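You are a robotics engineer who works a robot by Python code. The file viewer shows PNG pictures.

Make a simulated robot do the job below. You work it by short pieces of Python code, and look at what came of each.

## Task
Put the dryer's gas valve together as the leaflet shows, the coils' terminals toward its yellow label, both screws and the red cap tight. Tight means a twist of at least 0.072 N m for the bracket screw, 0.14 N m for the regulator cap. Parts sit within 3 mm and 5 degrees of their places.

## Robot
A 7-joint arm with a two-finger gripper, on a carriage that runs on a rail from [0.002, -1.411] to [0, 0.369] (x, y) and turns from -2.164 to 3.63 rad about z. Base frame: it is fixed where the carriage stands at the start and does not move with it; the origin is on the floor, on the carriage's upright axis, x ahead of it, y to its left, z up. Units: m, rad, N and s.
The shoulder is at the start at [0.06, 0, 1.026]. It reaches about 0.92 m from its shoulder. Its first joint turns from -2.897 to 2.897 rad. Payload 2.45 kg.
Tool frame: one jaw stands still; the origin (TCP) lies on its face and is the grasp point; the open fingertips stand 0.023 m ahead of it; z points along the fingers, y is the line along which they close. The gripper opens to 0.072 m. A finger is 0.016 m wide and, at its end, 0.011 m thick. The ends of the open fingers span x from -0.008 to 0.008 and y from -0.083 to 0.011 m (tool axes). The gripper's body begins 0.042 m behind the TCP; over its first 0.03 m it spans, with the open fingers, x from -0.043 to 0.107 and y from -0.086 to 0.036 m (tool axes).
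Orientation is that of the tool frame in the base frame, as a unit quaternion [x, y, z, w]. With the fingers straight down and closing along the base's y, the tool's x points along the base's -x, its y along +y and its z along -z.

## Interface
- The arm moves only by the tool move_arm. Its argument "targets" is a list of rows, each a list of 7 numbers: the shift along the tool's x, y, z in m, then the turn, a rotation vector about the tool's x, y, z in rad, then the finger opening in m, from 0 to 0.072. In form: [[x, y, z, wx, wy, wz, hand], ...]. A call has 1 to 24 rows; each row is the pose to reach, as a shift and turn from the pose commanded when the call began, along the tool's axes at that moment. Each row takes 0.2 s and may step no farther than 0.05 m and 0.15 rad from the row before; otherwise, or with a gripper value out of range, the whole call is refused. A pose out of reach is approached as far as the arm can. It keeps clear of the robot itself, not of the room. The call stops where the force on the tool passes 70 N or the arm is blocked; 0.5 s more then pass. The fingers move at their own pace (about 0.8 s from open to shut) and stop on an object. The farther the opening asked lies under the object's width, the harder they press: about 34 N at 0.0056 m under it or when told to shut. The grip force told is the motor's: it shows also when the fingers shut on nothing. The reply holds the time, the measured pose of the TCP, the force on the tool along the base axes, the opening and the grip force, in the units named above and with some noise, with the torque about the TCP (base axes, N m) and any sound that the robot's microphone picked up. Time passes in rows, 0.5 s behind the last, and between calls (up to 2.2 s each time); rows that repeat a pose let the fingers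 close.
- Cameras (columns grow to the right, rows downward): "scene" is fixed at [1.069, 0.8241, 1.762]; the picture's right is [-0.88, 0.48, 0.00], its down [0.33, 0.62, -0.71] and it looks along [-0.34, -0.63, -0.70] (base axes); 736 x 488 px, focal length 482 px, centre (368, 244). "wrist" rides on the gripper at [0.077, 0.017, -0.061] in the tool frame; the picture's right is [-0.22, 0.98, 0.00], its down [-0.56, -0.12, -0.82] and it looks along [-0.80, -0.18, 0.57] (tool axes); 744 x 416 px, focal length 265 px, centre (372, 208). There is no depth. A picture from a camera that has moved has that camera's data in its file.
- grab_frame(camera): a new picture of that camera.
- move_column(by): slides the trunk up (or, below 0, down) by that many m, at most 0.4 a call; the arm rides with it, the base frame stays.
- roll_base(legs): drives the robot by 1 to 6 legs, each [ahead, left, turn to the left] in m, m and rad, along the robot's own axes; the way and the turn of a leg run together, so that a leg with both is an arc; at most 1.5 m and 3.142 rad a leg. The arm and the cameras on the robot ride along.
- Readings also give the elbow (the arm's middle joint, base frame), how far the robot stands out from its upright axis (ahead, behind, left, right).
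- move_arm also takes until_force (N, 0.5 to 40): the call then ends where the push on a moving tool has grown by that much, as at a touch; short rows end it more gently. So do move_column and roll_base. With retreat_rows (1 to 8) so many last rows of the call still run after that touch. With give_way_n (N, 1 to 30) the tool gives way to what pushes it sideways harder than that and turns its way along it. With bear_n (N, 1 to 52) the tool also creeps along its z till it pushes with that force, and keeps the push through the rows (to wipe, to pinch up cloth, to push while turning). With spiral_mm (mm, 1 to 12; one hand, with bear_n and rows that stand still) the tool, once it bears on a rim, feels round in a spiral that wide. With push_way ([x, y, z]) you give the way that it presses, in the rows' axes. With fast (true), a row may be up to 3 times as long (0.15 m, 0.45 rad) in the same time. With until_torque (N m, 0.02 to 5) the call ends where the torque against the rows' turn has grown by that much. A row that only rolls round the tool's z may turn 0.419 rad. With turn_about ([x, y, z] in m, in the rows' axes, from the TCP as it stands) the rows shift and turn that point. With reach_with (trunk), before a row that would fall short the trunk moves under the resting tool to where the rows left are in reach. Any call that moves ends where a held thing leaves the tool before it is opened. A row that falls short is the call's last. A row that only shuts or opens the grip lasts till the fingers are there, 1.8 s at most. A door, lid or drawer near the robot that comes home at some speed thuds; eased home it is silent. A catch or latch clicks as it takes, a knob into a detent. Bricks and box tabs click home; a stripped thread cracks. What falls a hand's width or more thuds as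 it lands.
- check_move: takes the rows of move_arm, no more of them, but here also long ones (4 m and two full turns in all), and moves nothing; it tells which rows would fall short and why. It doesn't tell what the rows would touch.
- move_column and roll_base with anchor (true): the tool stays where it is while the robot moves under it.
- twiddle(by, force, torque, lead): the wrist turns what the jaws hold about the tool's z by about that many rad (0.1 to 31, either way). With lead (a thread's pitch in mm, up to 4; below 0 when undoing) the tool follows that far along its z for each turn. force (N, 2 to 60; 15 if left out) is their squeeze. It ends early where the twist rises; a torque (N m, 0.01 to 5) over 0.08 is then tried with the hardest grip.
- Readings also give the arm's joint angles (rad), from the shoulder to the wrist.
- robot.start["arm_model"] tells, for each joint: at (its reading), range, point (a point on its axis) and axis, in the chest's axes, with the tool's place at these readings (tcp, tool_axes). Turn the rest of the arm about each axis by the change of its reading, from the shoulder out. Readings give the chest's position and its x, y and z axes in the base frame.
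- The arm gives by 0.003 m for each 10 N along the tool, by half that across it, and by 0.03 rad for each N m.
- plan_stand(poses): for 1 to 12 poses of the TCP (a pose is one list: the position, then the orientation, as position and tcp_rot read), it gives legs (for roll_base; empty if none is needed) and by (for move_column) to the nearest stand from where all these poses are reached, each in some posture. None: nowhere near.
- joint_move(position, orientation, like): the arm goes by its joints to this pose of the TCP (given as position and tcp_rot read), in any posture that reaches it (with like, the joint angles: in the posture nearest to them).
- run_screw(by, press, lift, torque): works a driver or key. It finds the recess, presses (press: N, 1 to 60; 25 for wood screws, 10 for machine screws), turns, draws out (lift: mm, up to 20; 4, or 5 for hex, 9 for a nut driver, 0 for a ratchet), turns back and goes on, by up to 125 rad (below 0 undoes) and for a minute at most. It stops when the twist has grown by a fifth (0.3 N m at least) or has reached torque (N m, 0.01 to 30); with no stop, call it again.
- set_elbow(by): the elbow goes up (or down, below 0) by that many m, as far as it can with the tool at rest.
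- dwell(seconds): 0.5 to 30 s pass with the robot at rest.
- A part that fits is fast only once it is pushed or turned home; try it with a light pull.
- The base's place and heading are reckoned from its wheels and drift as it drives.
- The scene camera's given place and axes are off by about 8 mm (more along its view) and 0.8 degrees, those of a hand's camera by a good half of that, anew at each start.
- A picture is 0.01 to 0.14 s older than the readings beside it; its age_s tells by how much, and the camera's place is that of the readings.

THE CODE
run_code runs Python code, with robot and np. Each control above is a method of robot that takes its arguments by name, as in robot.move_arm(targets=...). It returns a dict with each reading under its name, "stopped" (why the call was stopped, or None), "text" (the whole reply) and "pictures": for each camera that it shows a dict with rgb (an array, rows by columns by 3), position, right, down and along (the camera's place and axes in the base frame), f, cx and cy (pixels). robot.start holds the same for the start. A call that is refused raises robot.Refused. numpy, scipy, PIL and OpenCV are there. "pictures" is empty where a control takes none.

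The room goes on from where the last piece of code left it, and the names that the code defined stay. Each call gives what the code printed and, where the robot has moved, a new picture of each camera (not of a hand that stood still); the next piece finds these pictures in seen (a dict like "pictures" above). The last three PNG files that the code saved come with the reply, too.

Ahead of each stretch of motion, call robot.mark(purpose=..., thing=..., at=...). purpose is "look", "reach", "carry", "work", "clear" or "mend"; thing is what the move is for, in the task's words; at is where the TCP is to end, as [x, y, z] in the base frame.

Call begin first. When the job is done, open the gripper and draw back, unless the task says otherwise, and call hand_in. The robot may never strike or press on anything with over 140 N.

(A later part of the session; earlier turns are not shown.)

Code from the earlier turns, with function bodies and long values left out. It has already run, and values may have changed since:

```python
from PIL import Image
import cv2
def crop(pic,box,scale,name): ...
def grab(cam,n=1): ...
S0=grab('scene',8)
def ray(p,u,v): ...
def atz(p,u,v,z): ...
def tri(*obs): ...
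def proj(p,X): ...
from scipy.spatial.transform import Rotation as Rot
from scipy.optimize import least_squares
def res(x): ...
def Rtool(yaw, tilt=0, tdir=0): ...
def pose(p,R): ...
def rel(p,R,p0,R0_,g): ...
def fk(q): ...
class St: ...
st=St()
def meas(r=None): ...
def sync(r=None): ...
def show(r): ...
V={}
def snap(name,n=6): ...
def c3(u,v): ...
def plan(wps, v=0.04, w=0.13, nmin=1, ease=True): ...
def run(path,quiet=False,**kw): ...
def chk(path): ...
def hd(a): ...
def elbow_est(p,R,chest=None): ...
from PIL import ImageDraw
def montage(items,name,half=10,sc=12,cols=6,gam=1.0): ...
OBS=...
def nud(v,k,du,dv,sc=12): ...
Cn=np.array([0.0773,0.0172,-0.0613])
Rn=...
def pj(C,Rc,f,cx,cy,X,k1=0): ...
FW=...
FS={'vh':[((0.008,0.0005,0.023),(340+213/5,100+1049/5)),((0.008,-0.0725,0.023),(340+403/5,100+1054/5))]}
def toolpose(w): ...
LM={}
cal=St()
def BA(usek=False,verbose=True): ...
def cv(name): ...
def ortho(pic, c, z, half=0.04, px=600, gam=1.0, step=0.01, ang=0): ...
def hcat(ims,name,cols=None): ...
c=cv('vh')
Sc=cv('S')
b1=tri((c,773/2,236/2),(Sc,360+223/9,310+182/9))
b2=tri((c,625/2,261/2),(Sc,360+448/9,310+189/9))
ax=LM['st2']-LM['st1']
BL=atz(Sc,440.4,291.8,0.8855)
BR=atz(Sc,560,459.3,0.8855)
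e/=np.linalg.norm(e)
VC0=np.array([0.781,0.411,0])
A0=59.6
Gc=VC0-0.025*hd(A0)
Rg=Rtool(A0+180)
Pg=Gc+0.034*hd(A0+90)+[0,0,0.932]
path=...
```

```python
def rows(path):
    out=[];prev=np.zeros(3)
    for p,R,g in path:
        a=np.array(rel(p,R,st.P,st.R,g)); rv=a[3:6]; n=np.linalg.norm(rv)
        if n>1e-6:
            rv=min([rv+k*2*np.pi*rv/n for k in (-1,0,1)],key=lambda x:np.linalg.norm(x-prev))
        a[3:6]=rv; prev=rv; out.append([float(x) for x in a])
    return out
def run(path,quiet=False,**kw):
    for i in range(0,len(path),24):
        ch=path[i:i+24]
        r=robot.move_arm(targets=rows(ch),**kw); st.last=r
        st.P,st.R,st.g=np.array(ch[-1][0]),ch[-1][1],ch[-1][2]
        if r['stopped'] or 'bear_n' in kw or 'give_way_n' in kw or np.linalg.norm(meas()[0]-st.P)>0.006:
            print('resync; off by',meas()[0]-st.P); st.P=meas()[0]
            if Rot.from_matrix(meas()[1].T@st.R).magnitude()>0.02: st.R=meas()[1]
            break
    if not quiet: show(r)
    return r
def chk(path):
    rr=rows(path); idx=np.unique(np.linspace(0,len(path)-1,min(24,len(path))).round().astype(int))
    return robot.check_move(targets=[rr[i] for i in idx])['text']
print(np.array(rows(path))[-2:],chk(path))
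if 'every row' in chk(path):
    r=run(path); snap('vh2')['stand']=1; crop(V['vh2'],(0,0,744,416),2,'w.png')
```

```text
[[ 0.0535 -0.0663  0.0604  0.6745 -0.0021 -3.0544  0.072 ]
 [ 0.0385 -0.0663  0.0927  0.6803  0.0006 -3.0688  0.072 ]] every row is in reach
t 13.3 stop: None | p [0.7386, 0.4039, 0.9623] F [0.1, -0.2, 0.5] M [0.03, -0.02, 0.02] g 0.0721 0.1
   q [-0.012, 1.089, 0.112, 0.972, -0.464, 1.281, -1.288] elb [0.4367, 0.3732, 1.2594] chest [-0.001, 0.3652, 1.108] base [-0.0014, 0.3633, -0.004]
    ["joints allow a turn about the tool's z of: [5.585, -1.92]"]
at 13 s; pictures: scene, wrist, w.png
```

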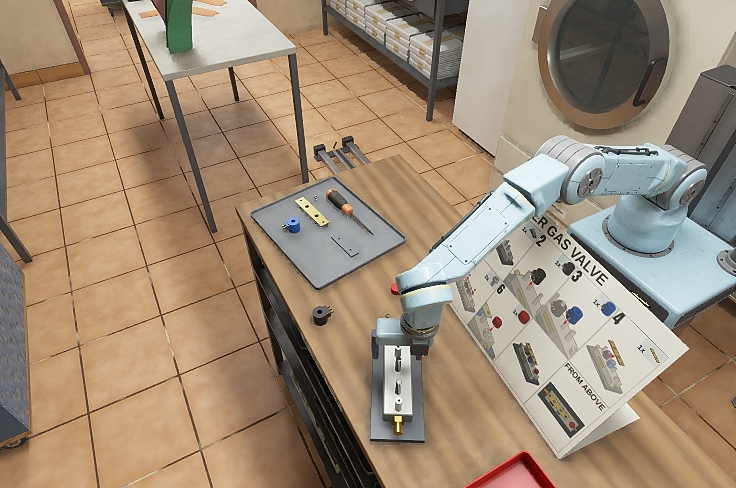

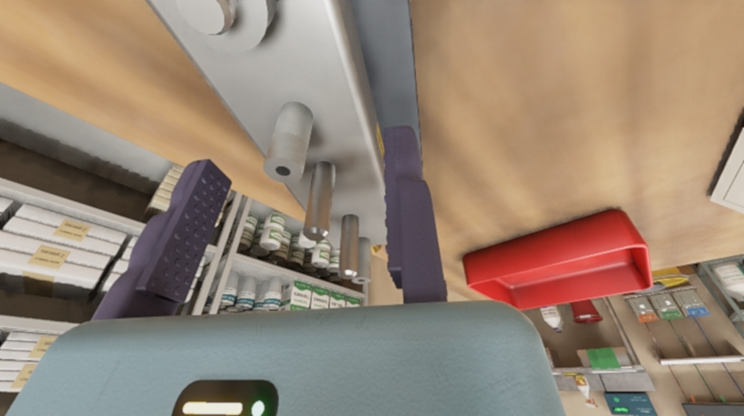

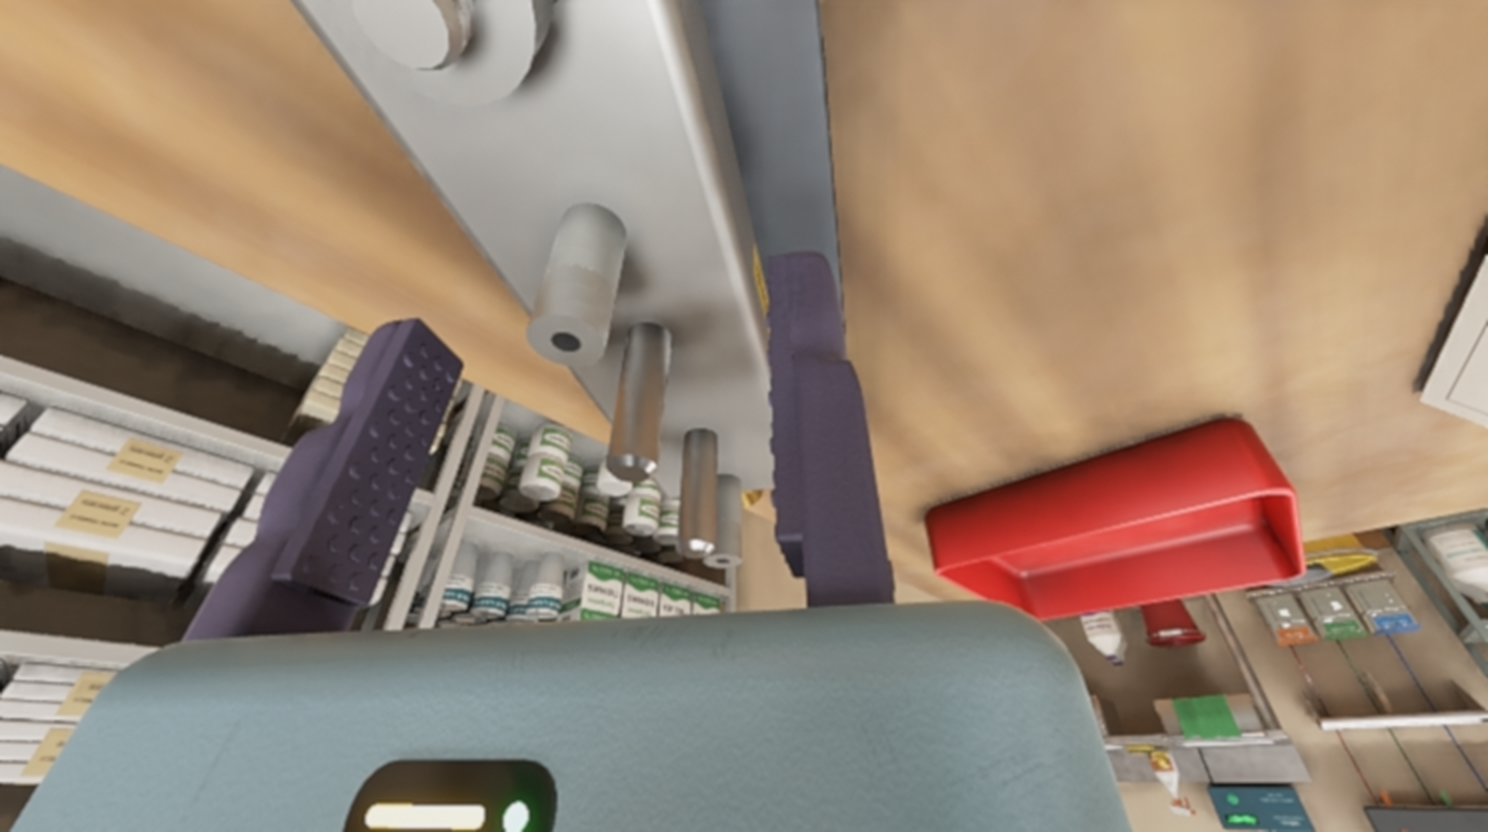

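```python
OBS['vh2']=dict(st1=(566/2,342/2),st2=(723/2,562/2))
BA(verbose=False); print(LM['st1'],LM['st2'])
c=cv('vh2')
def circ(c,r,n=48): t=np.linspace(0,2*np.pi,n+1); return np.array(c)+r*np.c_[np.cos(t),np.sin(t),0*t]
def overlay(pic,curves,box,sc,name=None,gam=1.0):
    im=Image.fromarray((255*(pic['rgb']/255.)**gam).astype(np.uint8)).crop(box); im=im.resize((int(im.width*sc),int(im.height*sc)),Image.BICUBIC); d=ImageDraw.Draw(im)
    for cu in curves:
        uv=(proj(pic,np.array(cu))-box[:2])*sc; d.line([tuple(x) for x in uv],fill=(0,255,0))
    if name: im.save(name)
    return im
a=(LM['st2']-LM['st1']);a[2]=0;a/=np.linalg.norm(a); s1=LM['st1']; Z=np.array([0,0,1.]); n=np.cross(Z,a)
cur=[circ(s1,0.006),circ(s1,0.0021),circ(s1-0.032*Z,0.006),circ(s1+0.112*a,0.006)]
for s in (0.032,0.08): cur+=[circ(s1+s*a-0.032*Z,0.005),circ(s1+s*a+0.004*Z,0.005)]
cur+=[circ(s1-0.0435*a-0.0105*Z,0.005),circ(s1-0.0435*a-0.018*Z,0.012),circ(s1-0.0435*a-0.032*Z,0.012)]
cur+=[[s1-0.032*Z+k*0.026*n-0.04*a,s1-0.032*Z+k*0.026*n+0.12*a] for k in (1,-1)]
overlay(c,cur,(140,0,440,300),4.5,'w.png')
print(cal.vp['vh2'][0],st.P)
```

```text
cost 13.9068733640221 73 cw [-0.0053  0.0002  0.0104 -0.0075  0.0027 -0.0075] sd [0.0004 0.0005 0.0008 0.0024 0.0021 0.002 ] C [ 0.0701  0.0101 -0.0555] 
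cs [-0.0036 -0.0033  0.0141  0.0008  0.0019 -0.0017] ex [ 0.0008 -0.0078 -0.     -0.     -0.0795 -0.    ] 
dg [[ 0.      0.0023  0.0003]
 [-0.     -0.      0.    ]]
[0.7622 0.3781 0.9566] [0.8192 0.4744 0.9564]
[0.7391 0.405  0.9619] [0.739  0.4066 0.962 ]
at 13 s; pictures: w.png
```

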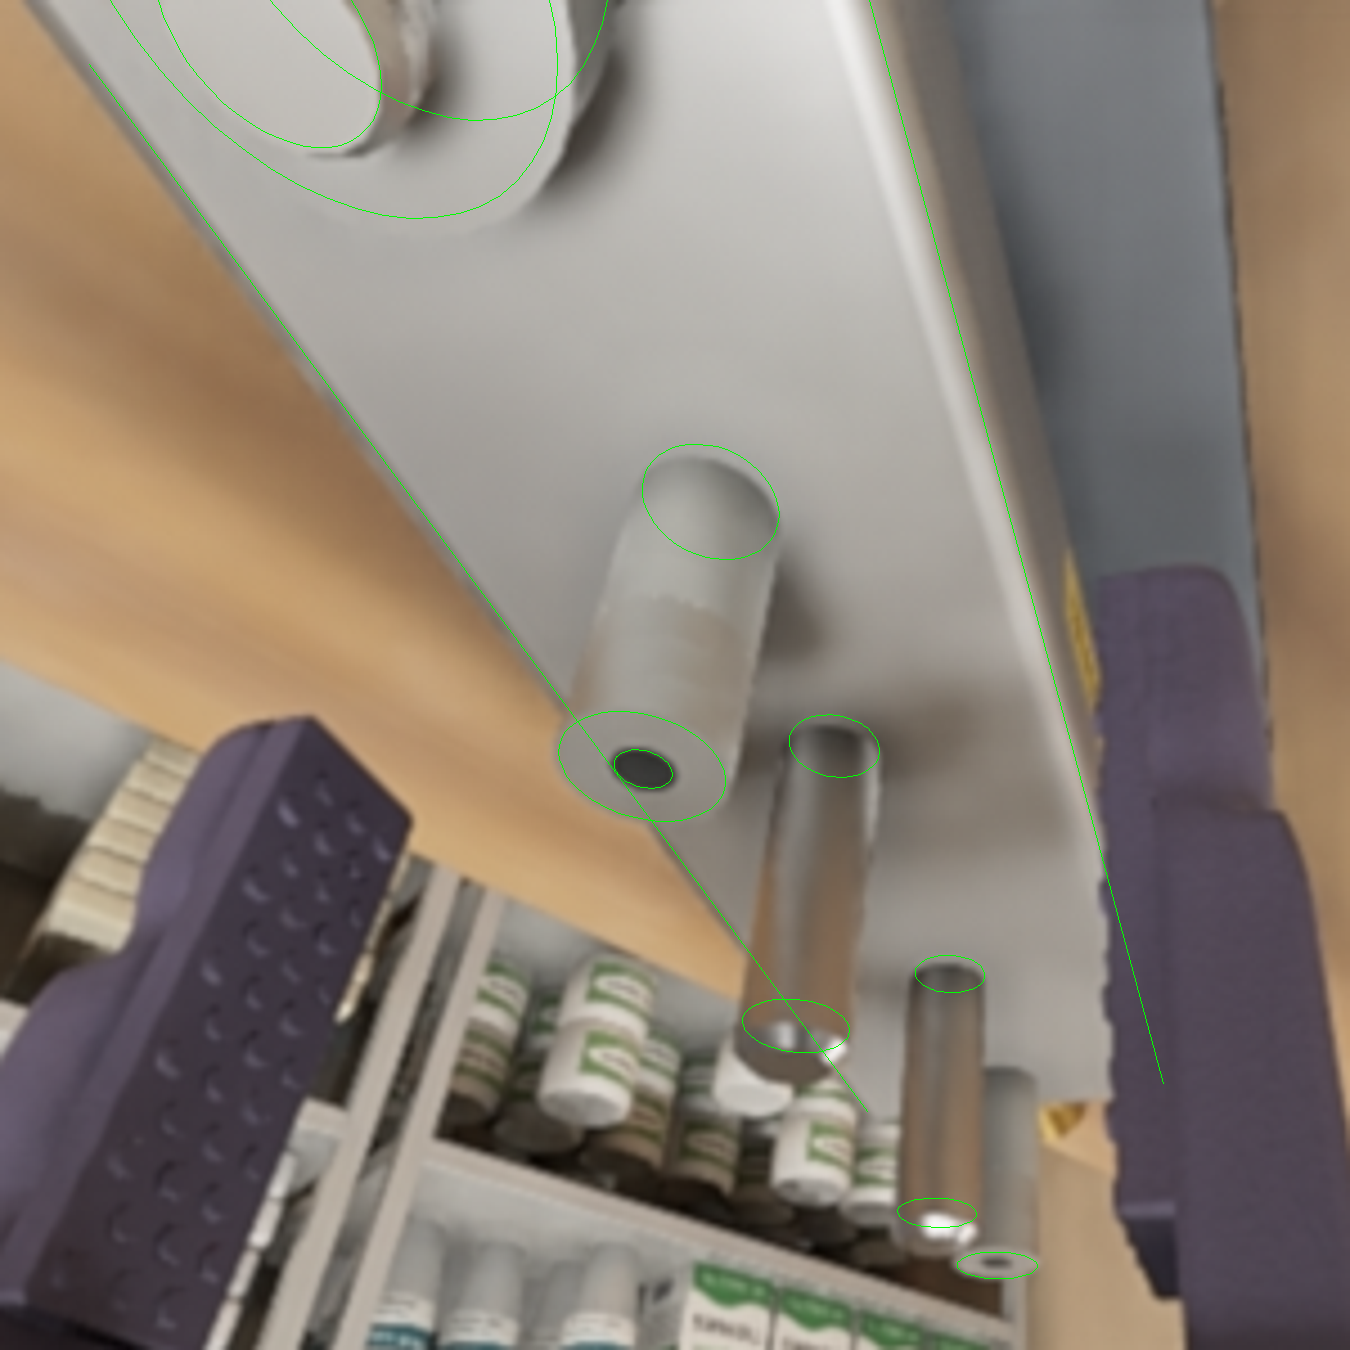

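```python
st.P=np.array([0.739,0.405,0.962])
def blend(k=0.3):
    P,R=meas(); st.P=st.P+k*(P-st.P); st.R=Rot.from_rotvec(k*Rot.from_matrix(R@st.R.T).as_rotvec()).as_matrix()@st.R
print(Rot.from_matrix(meas()[1]@st.R.T).as_rotvec(), Rot.from_matrix(V['vh']['R']@V['vh']['Rc'].T).as_rotvec())
A0=59.4; Rg=Rtool(A0+180)
Gc=LM['st1']*[1,1,0]+0.0135*hd(A0)
Pg=Gc+0.0252*hd(A0+90)+[0,0,0.934]
robot.mark(purpose='reach',thing='gas valve',at=[float(x) for x in Pg])
path=[(Pg+0.007*hd(A0+90)+0.015*Z,Rg,0.072),(Pg+0.005*hd(A0+90)+0.003*Z,Rg,0.068),(Pg+0.0015*hd(A0+90),Rg,0.058),(Pg,Rg,0.044),(Pg,Rg,0.044)]
r=run(path)
```

```text
[0.0035 0.002  0.0025] [-0.0035  0.0002  0.0002]
t 14.4 stop: None | p [0.7447, 0.404, 0.9346] F [-9.6, 2.0, 2.5] M [-0.04, -0.14, 0.02] g 0.0556 33.5
   q [-0.014, 1.148, 0.108, 0.93, -0.461, 1.257, -1.274] elb [0.4442, 0.3747, 1.2415] chest [-0.0018, 0.3672, 1.1067] base [-0.0014, 0.3634, -0.004]
    ["joints allow a turn about the tool's z of: [5.061, -1.92]"]
at 14 s; pictures: scene, wrist
```

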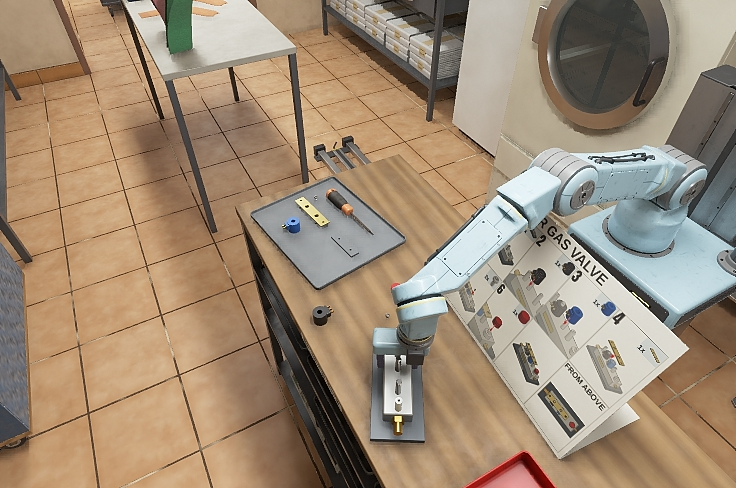

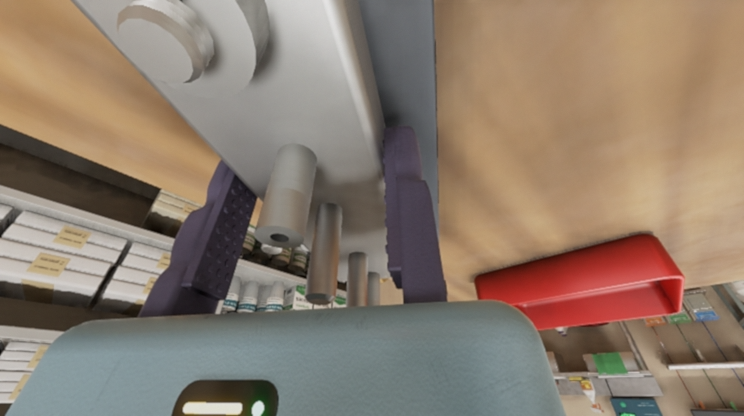

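```python
snap('vg')['stand']=1
VC0=LM['st1']*[1,1,0]+0.0385*hd(A0); VC1=VC0+np.array([-0.039,-0.002,0])
off=Pg+0.002*hd(A0+90)-VC0
path=[]
for s in np.linspace(0,1,9)[1:]:
    Rz=Rot.from_rotvec(Z*np.radians(25*s)).as_matrix()
    path.append((VC0+(VC1-VC0)*s+Rz@off+Z*(0.0015 if s<1 else 0),Rz@Rg,0.044))
robot.mark(purpose='work',thing='gas valve',at=[float(x) for x in path[-1][0]])
r=run(path,until_force=26); snap('vm')['stand']=1
```

```text
resync; off by [0.006  0.0007 0.0004]
t 16.5 stop: None | p [0.7193, 0.3877, 0.9344] F [15.6, 1.4, -0.1] M [0.13, 0.4, -0.9] g 0.0637 33.3
   q [0.063, 1.061, 0.202, 1.141, -0.513, 1.115, -1.581] elb [0.4288, 0.3474, 1.2731] chest [0.001, 0.367, 1.1059] base [-0.0014, 0.3633, -0.004]
    ["joints allow a turn about the tool's z of: [6.109, -1.571]"]
at 17 s; pictures: scene, wrist
```

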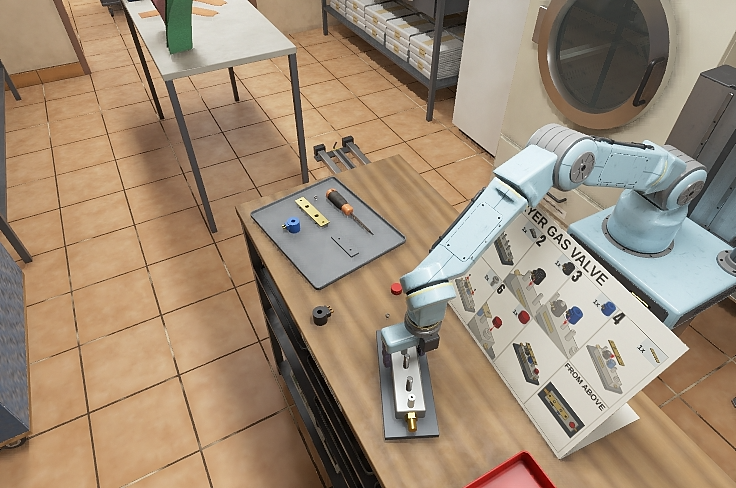

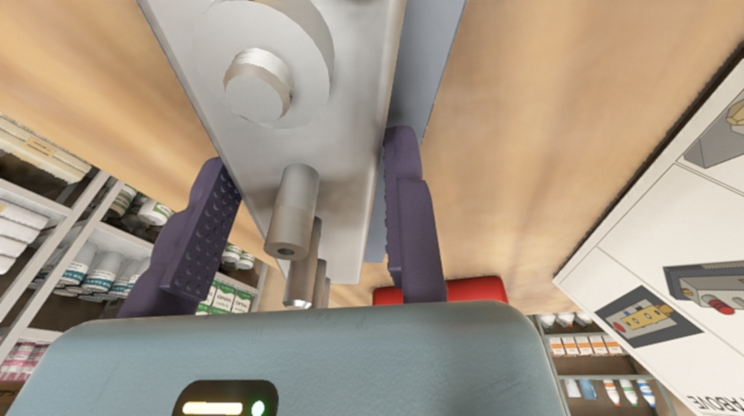

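```python
S2=cv(grab('scene',6)); crop(S2,(365,315,455,450),9,'v.png')
c=cv('vm'); print('st1',atz(c,286,251.5,0.9565),'reg',atz(c,254,98,0.9465))
print('edge',atz(c,361,284,0.9255),atz(c,407,0,0.9255))
crop(V['vm'],(540,180,744,416),5,'w.png')
```

```text
st1 [0.7483 0.3789 0.9565] reg [0.7294 0.3389 0.9465]
edge [0.7745 0.5016 0.9255] [0.7    0.3409 0.9255]
at 17 s; pictures: v.png, w.png
```

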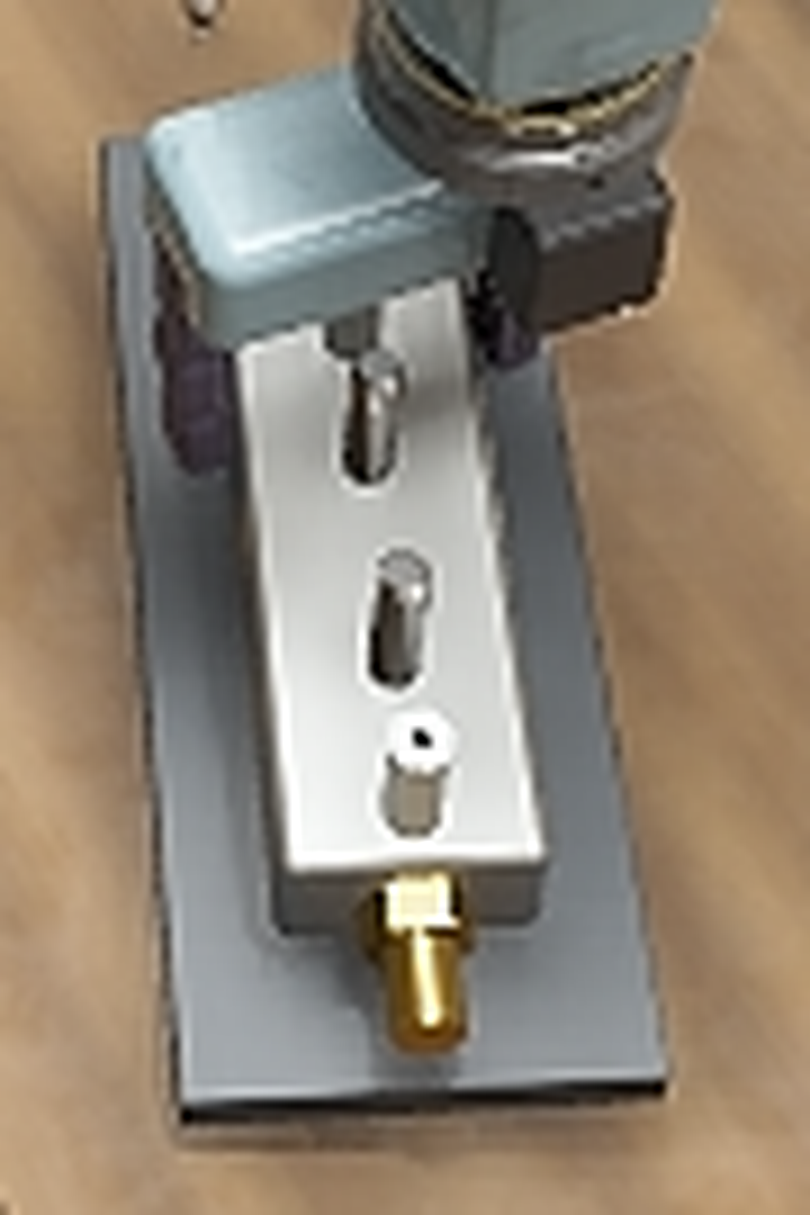

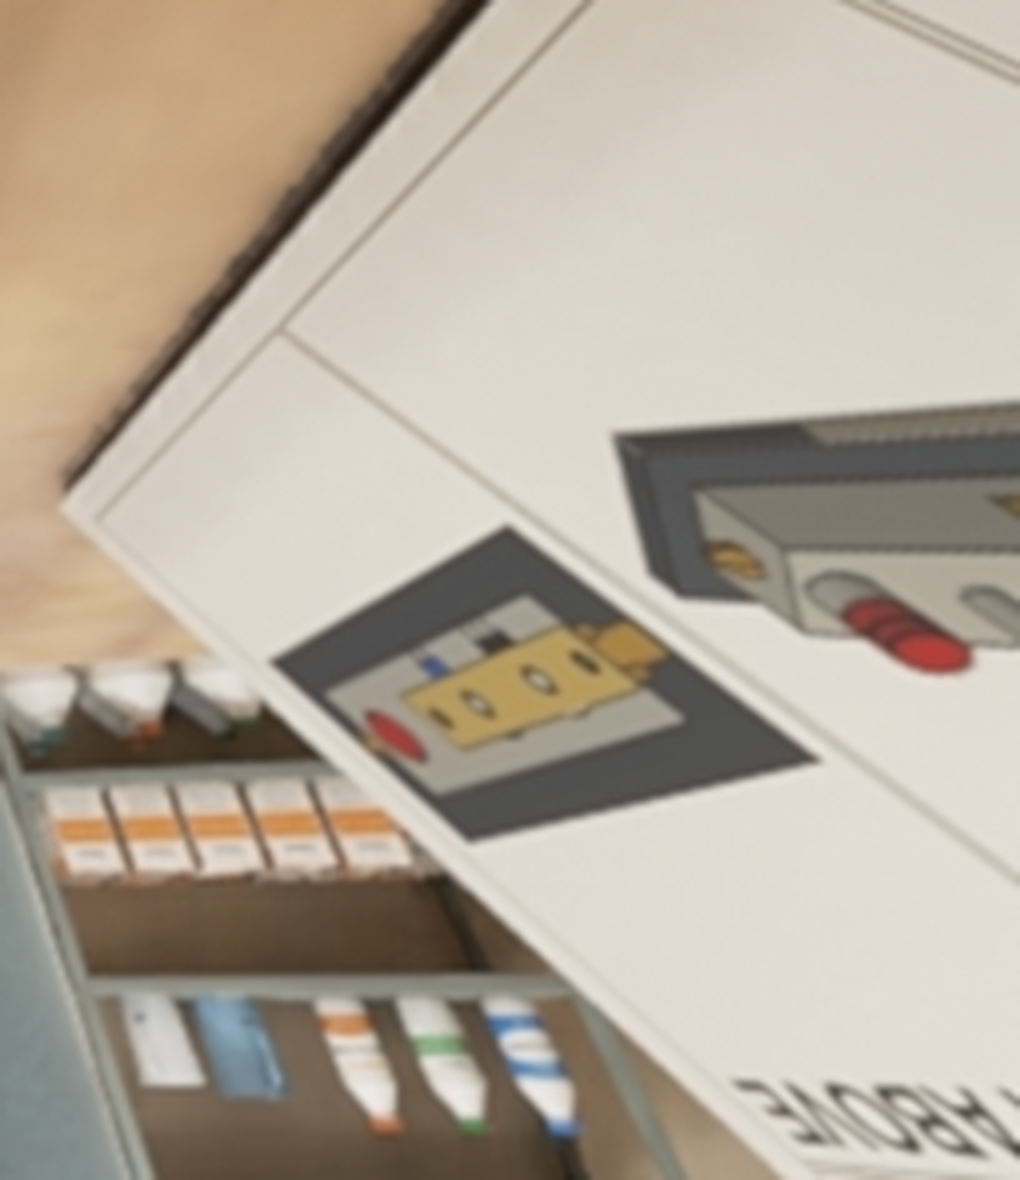

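```python
st.P,st.R=path[-1][0].copy(),path[-1][1].copy()
G=st.P-0.031*st.R[:,1]; off=st.P-G; d=np.array([-0.0215,-0.0115,0])
path=[]
for s in np.linspace(0,1,6)[1:]:
    Rz=Rot.from_rotvec(Z*np.radians(5*s)).as_matrix()
    path.append((G+d*s+Rz@off+Z*0.001,Rz@st.R,0.044))
robot.mark(purpose='work',thing='gas valve',at=[float(x) for x in path[-1][0]])
r=run(path,until_force=20); st.P,st.R=path[-1][0].copy(),path[-1][1].copy(); snap('vm2')['stand']=1
S2=cv(grab('scene',6)); crop(S2,(365,315,465,450),9,'v.png'); crop(V['vm2'],(140,0,440,320),4,'w.png')
```

```text
t 18.1 stop: None | p [0.6955, 0.3767, 0.9345] F [15.3, 8.2, 1.3] M [0.19, -0.04, -0.58] g 0.0654 34.3
   q [0.103, 1.009, 0.23, 1.267, -0.52, 1.037, -1.644] elb [0.4219, 0.3352, 1.2908] chest [0.0009, 0.3675, 1.1059] base [-0.0014, 0.3633, -0.004]
    ["joints allow a turn about the tool's z of: [6.283, -1.571]"]
at 18 s; pictures: scene, wrist, v.png, w.png
```

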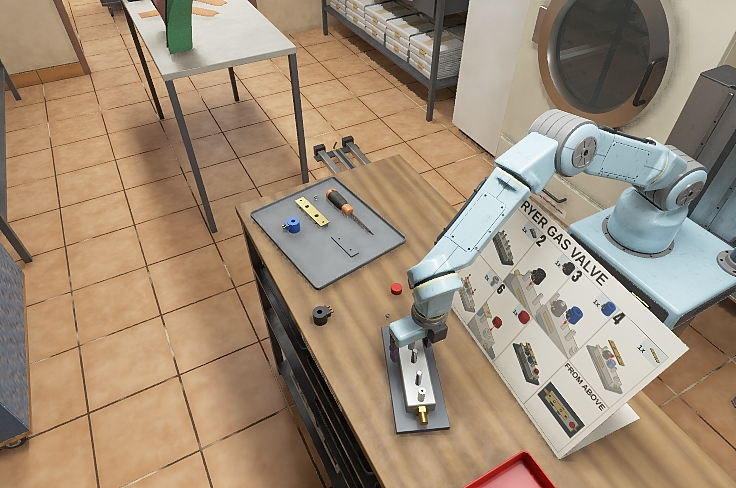

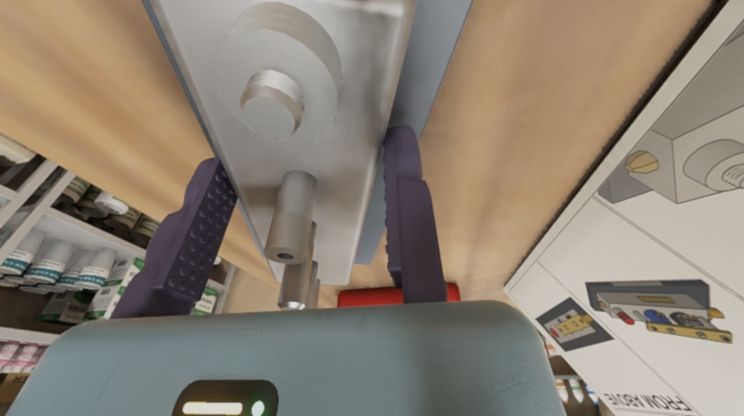

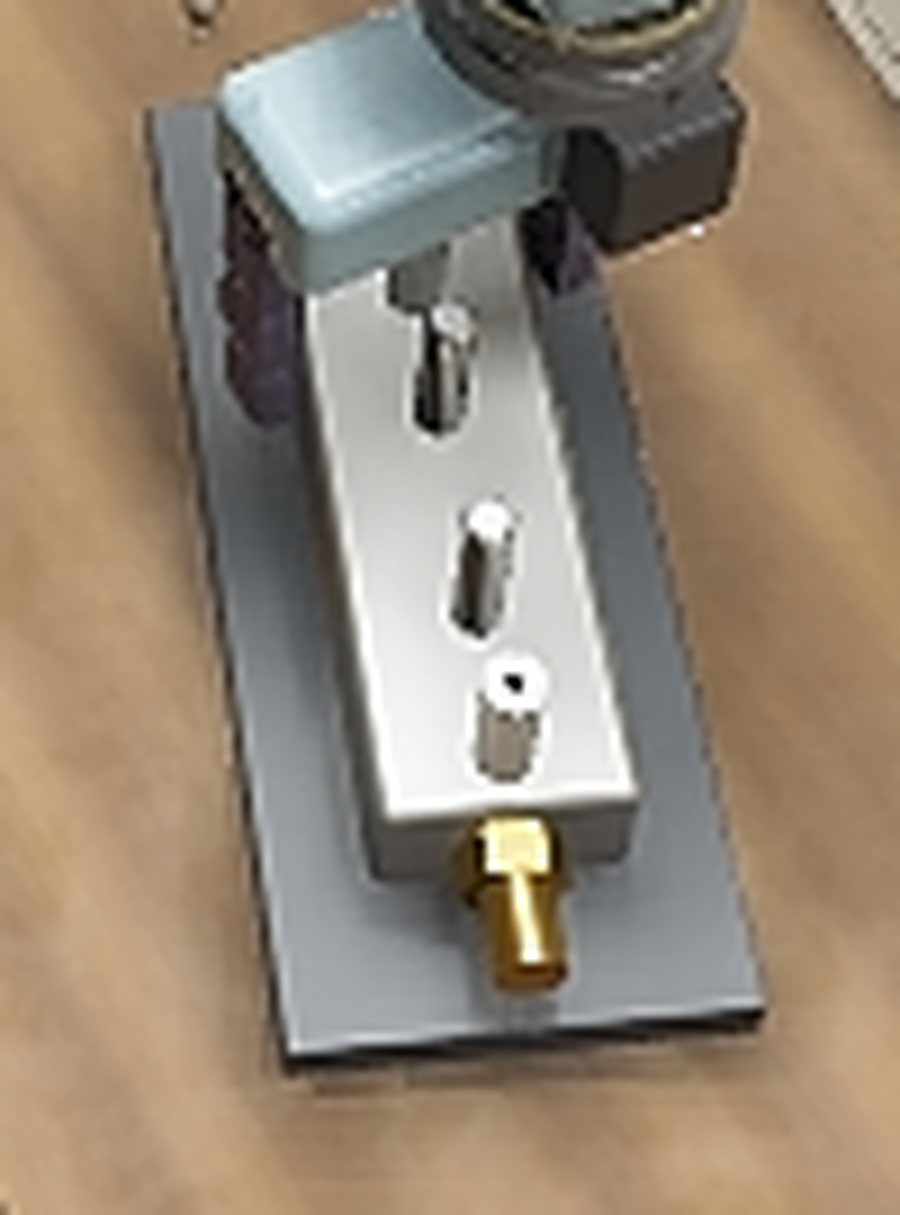

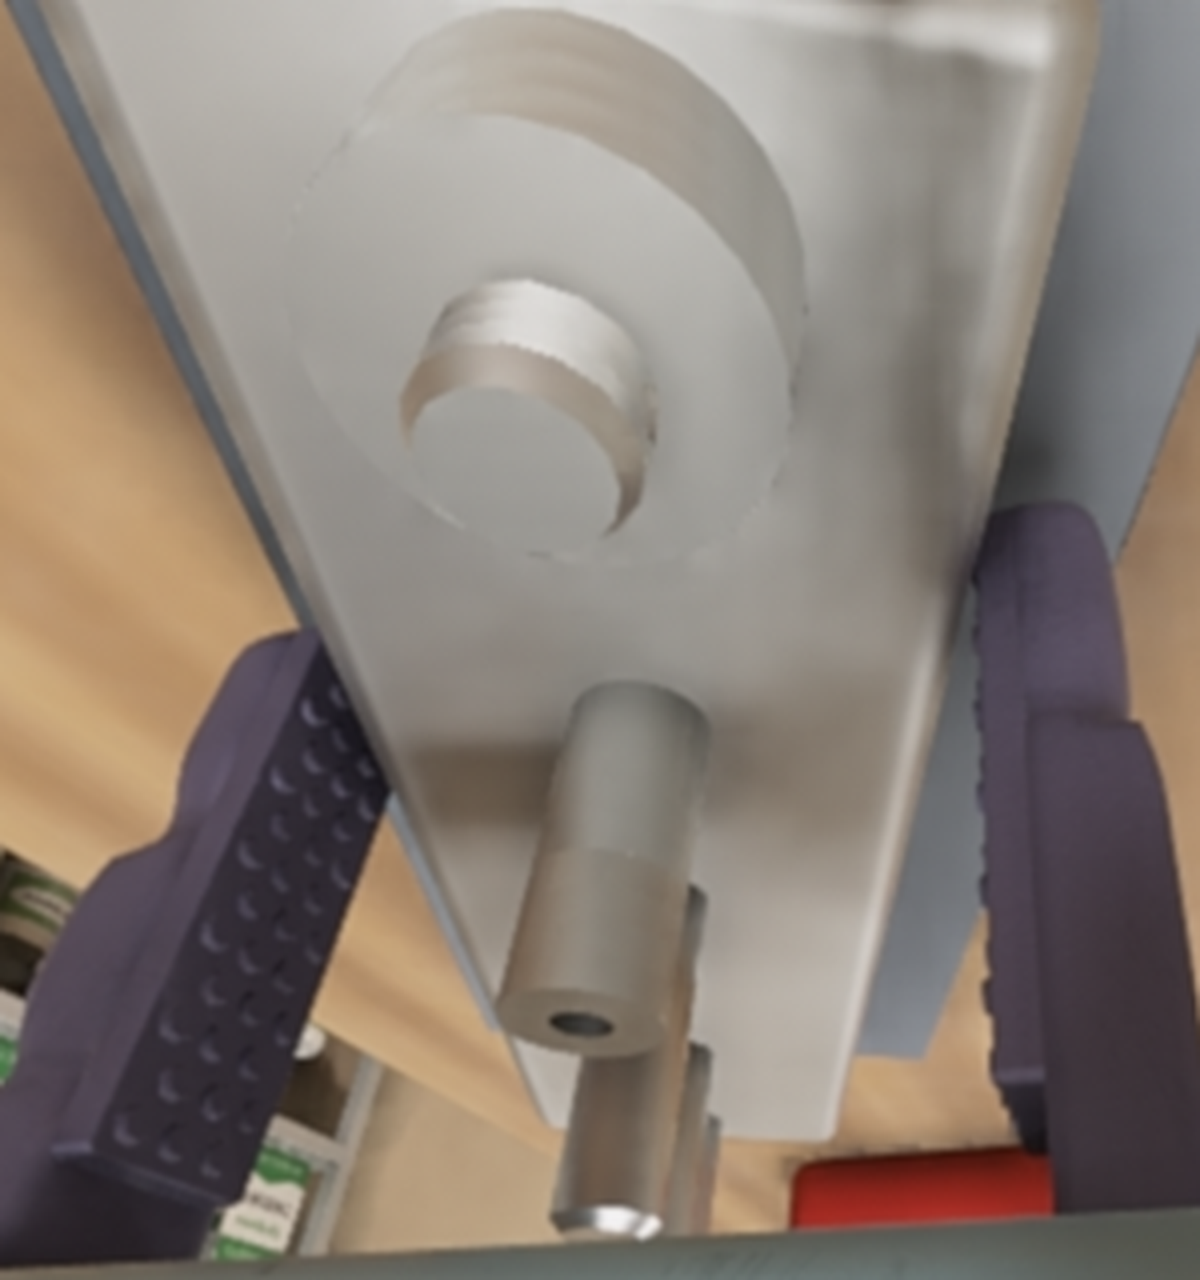

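```python
c=cv('vm2'); s1=atz(c,140+582/4,1024/4,0.9565); s2=atz(S2,365+514/9,315+682/9,0.9565); print(s1,s2,np.linalg.norm(s2-s1),'reg',atz(c,140+514/4,472/4,0.9465))
a=(s2-s1)/np.linalg.norm(s2-s1); print(np.degrees(np.arctan2(a[1],a[0])))
for s in (0,0.031,0.0385,0.056): print(s,np.linalg.norm(s1+s*a-(LM['st1']+s*hd(A0))))
print(elbow_est(s2+0.026*Z,Rtool(180)),elbow_est(s2+0.045*Z,Rtool(180)))
```

```text
[0.7287 0.3748 0.9565] [0.7726 0.4785 0.9565] 0.11260762259664096 reg [0.7119 0.3344 0.9465]
67.06087707138894
0 0.03362121870581269
0.031 0.03718573249698796
0.0385 0.03806567835134992
0.056 0.04014115644726138
(np.float64(0.723), array([0.4523, 0.4286, 1.2022]), array([0.7726, 0.4785, 1.1641])) (np.float64(0.724), array([0.451 , 0.4283, 1.2075]), array([0.7726, 0.4785, 1.1831]))
at 18 s; pictures: none, as the robot has not moved
```

```python
robot.mark(purpose='work',thing='gas valve',at=[float(x) for x in st.P+[0.006,0.002,0.007]])
path=[(st.P+np.array([0.003,0.001,0.003]),st.R,0.044),(st.P+np.array([0.005,0.002,0.0065]),st.R,0.044)]
r=run(path); st.P,st.R=path[-1][0].copy(),path[-1][1].copy(); print(st.P)
```

```text
resync; off by [-0.      0.003  -0.0064]
t 18.8 stop: None | p [0.6966, 0.3778, 0.9351] F [2.7, 2.5, -10.3] M [0.0, 0.2, -0.59] g 0.065 33.8
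   q [0.099, 1.014, 0.227, 1.253, -0.525, 1.059, -1.649] elb [0.4231, 0.3377, 1.2889] chest [0.0008, 0.3671, 1.1057] base [-0.0014, 0.3633, -0.004]
    ["joints allow a turn about the tool's z of: [6.283, -1.571]"]
[0.6966 0.3748 0.9415]
at 19 s; pictures: scene, wrist
```

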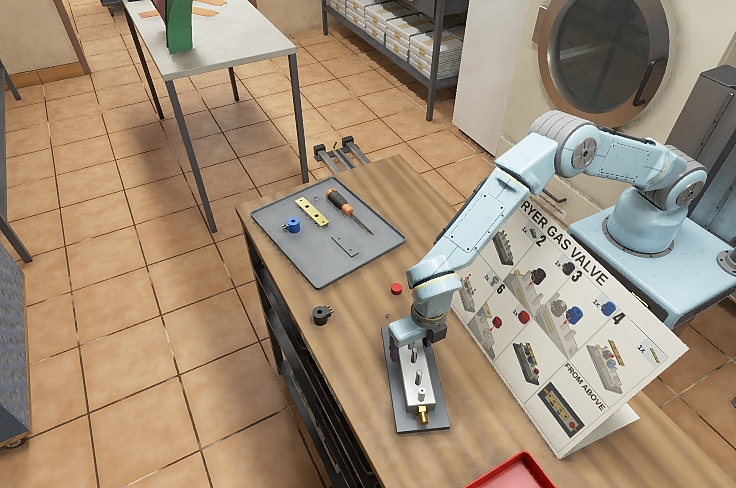

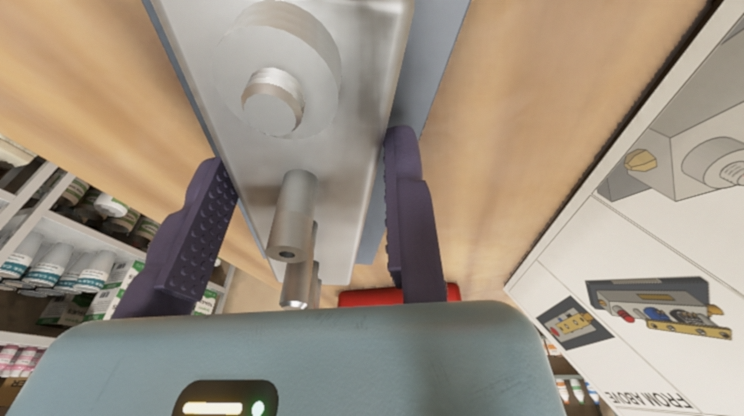

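```python
path=[(st.P+np.array([0.001,0.001,0.003]),st.R,0.044),(st.P+np.array([0.002,0.001,0.006]),st.R,0.044)]
robot.mark(purpose='work',thing='gas valve',at=[float(x) for x in path[-1][0]])
r=run(path); st.P,st.R=path[-1][0].copy(),path[-1][1].copy(); print(st.P)
```

```text
resync; off by [ 0.0004 -0.0013 -0.0096]
t 19.8 stop: None | p [0.699, 0.3745, 0.9379] F [3.0, -0.3, -20.7] M [0.02, 0.27, -0.67] g 0.0644 33.7
   q [0.096, 1.019, 0.223, 1.229, -0.532, 1.096, -1.667] elb [0.4246, 0.3374, 1.2882] chest [-0.0003, 0.3669, 1.1064] base [-0.0014, 0.3633, -0.004]
    ["joints allow a turn about the tool's z of: [6.283, -1.571]"]
[0.6986 0.3758 0.9475]
at 20 s; pictures: scene, wrist
```

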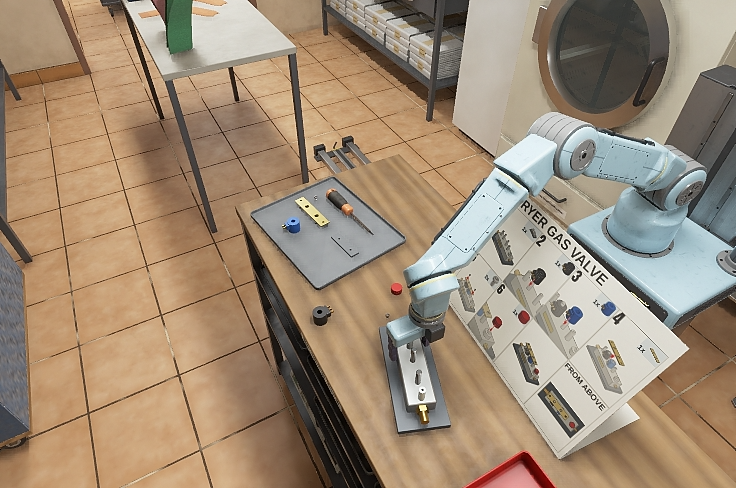

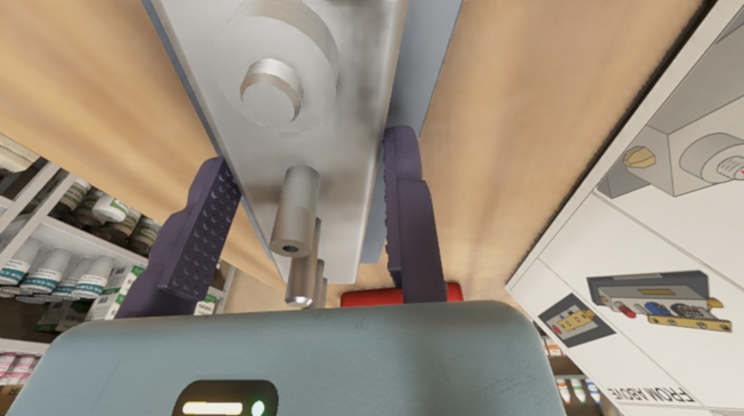

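```python
def valve_scene(guess=None):
    s=cv(grab('scene',4)); return s
G=st.P-0.032*st.R[:,1]; off=st.P-G; path=[]
for s in (0.25,0.5,0.75,1):
    Rz=Rot.from_rotvec(Z*np.radians(10*s)).as_matrix()
    path.append((G+Rz@off+np.array([0.001,0,0.001])*s,Rz@st.R,0.044))
robot.mark(purpose='work',thing='gas valve',at=[float(x) for x in path[-1][0]])
r=run(path); st.P,st.R=path[-1][0].copy(),path[-1][1].copy(); print(st.P); snap('vm3')['stand']=1
S2=cv(grab('scene',6)); crop(S2,(365,315,465,450),9,'v.png'); crop(V['vm3'],(140,0,440,320),4,'w.png')
```

```text
resync; off by [ 0.0005 -0.0008 -0.0087]
t 20.8 stop: None | p [0.7006, 0.3694, 0.9398] F [5.7, -1.7, -20.1] M [-0.14, 0.45, -0.8] g 0.0644 33.8
   q [0.119, 1.023, 0.253, 1.22, -0.574, 1.108, -1.813] elb [0.4242, 0.3324, 1.2868] chest [-0.0005, 0.3668, 1.1065] base [-0.0014, 0.3633, -0.004]
    ["joints allow a turn about the tool's z of: [6.283, -1.396]"]
[0.7001 0.3702 0.9485]
at 21 s; pictures: scene, wrist, v.png, w.png
```

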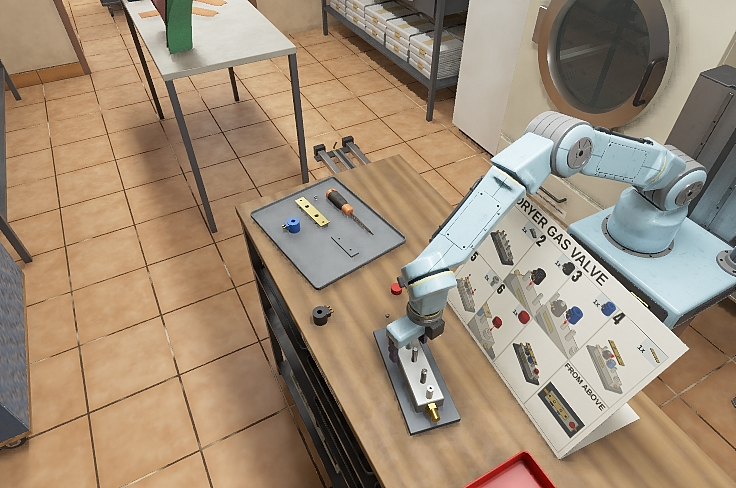

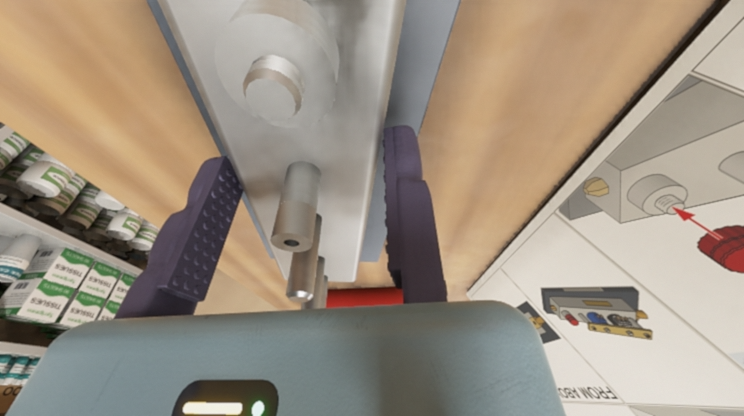

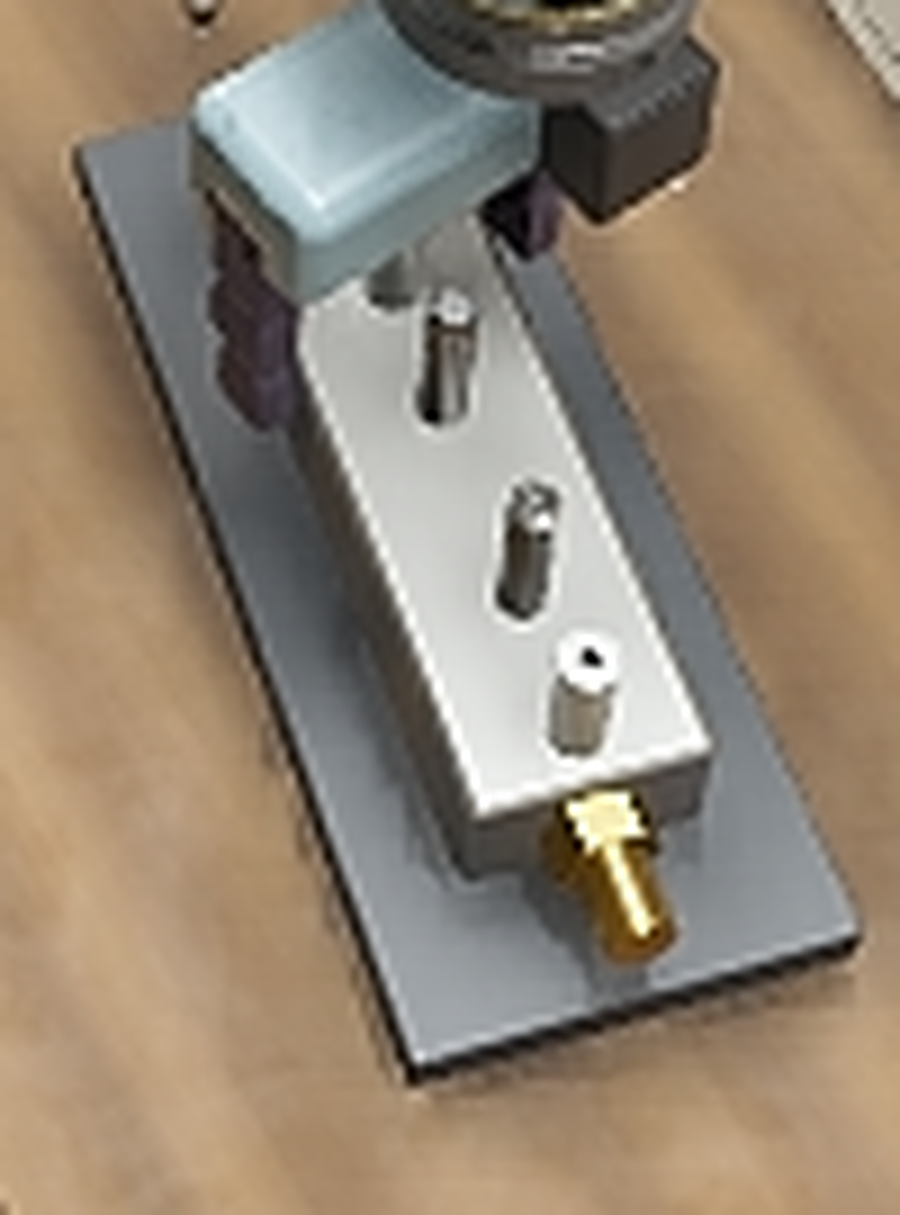

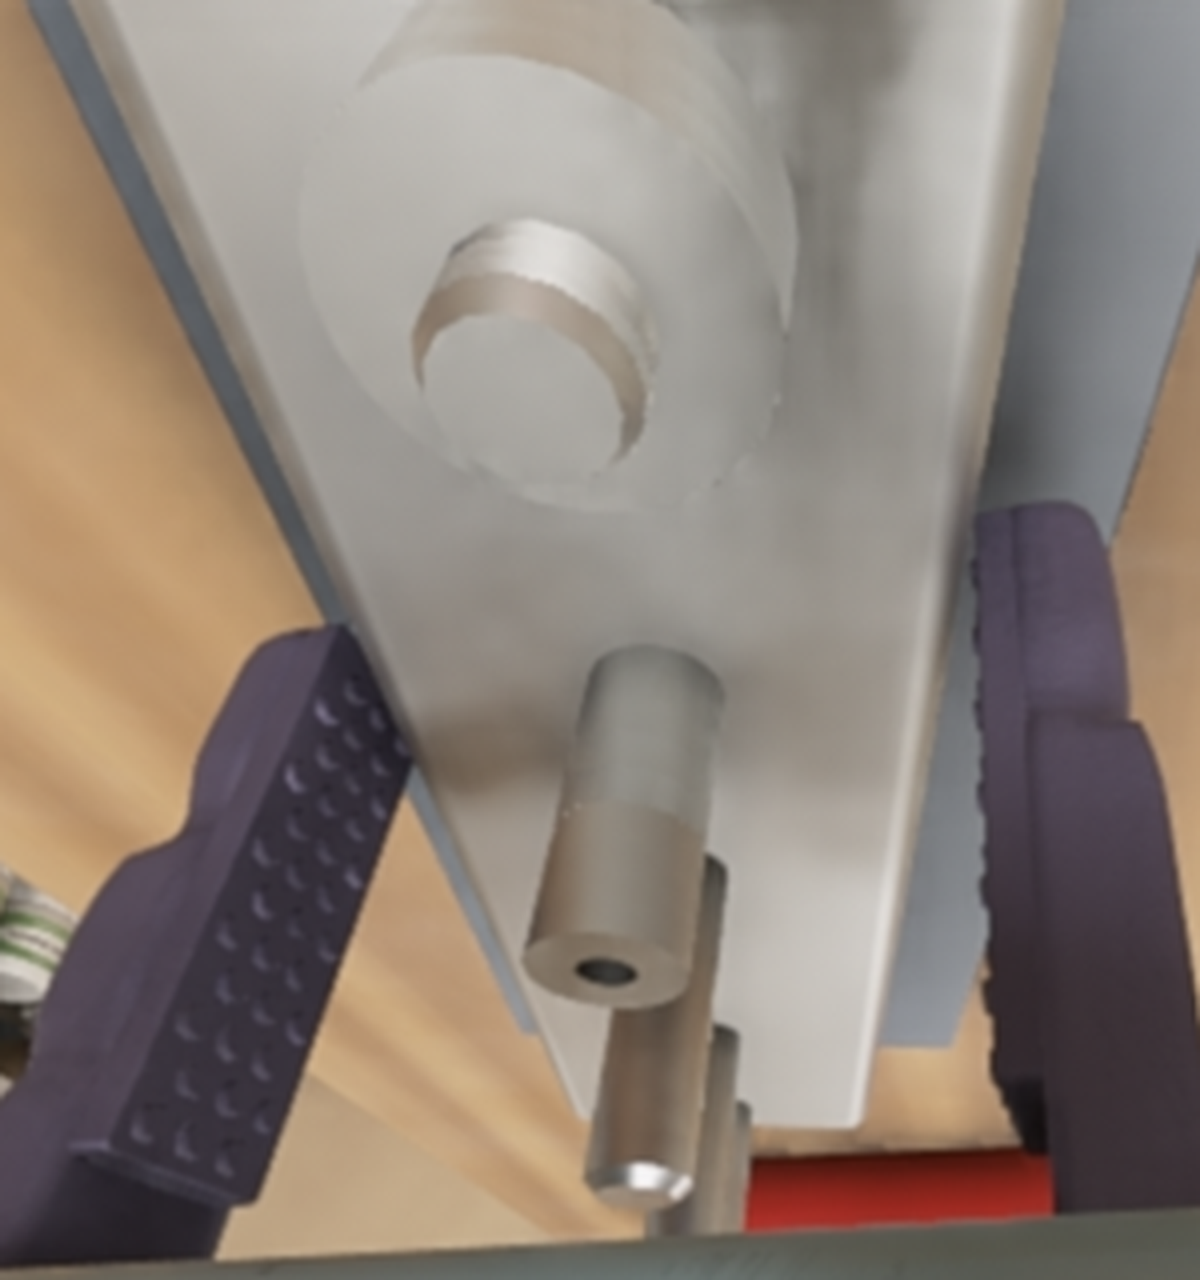

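```python
f1=atz(S2,365+412/9,315+1067/9,0.893); f2=atz(S2,365+860/9,315+930/9,0.893); e=f1-f2; ang=np.degrees(np.arctan2(e[1],e[0]))+90
s2=atz(S2,365+592/9,315+657/9,0.957); cen=s2-0.0735*hd(ang); print(ang,s2,cen-VC0)
da=float(np.clip(83-ang,0,6))
G=st.P-0.032*st.R[:,1]; off=st.P-G; path=[]
for s,dz in ((0.5,0),(1,0),(1,-0.004),(1,-0.009),(1,-0.012)):
    Rz=Rot.from_rotvec(Z*np.radians(da*s)).as_matrix()
    path.append((G+Rz@off+np.array([0.001*s,0,dz]),Rz@st.R,0.044))
robot.mark(purpose='work',thing='gas valve',at=[float(x) for x in path[-1][0]])
r=run(path); st.P,st.R=path[-1][0].copy(),path[-1][1].copy(); print(st.P); snap('vm4')['stand']=1
S2=cv(grab('scene',6)); crop(S2,(365,315,475,450),9,'v.png'); crop(V['vm4'],(140,0,440,320),4,'w.png')
```

```text
78.58461771544127 [0.756  0.4816 0.957 ] [-0.0403 -0.0017  0.957 ]
t 22.0 stop: None | p [0.7034, 0.367, 0.9411] F [0.6, -1.5, 6.8] M [-0.27, 0.31, -1.26] g 0.0641 33.9
   q [0.127, 1.03, 0.267, 1.211, -0.592, 1.108, -1.878] elb [0.4239, 0.3279, 1.2838] chest [-0.0004, 0.3658, 1.1062] base [-0.0014, 0.3633, -0.004]
    ["joints allow a turn about the tool's z of: [6.283, -1.222]"]
[0.7016 0.3678 0.9365]
at 22 s; pictures: scene, wrist, v.png, w.png
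```

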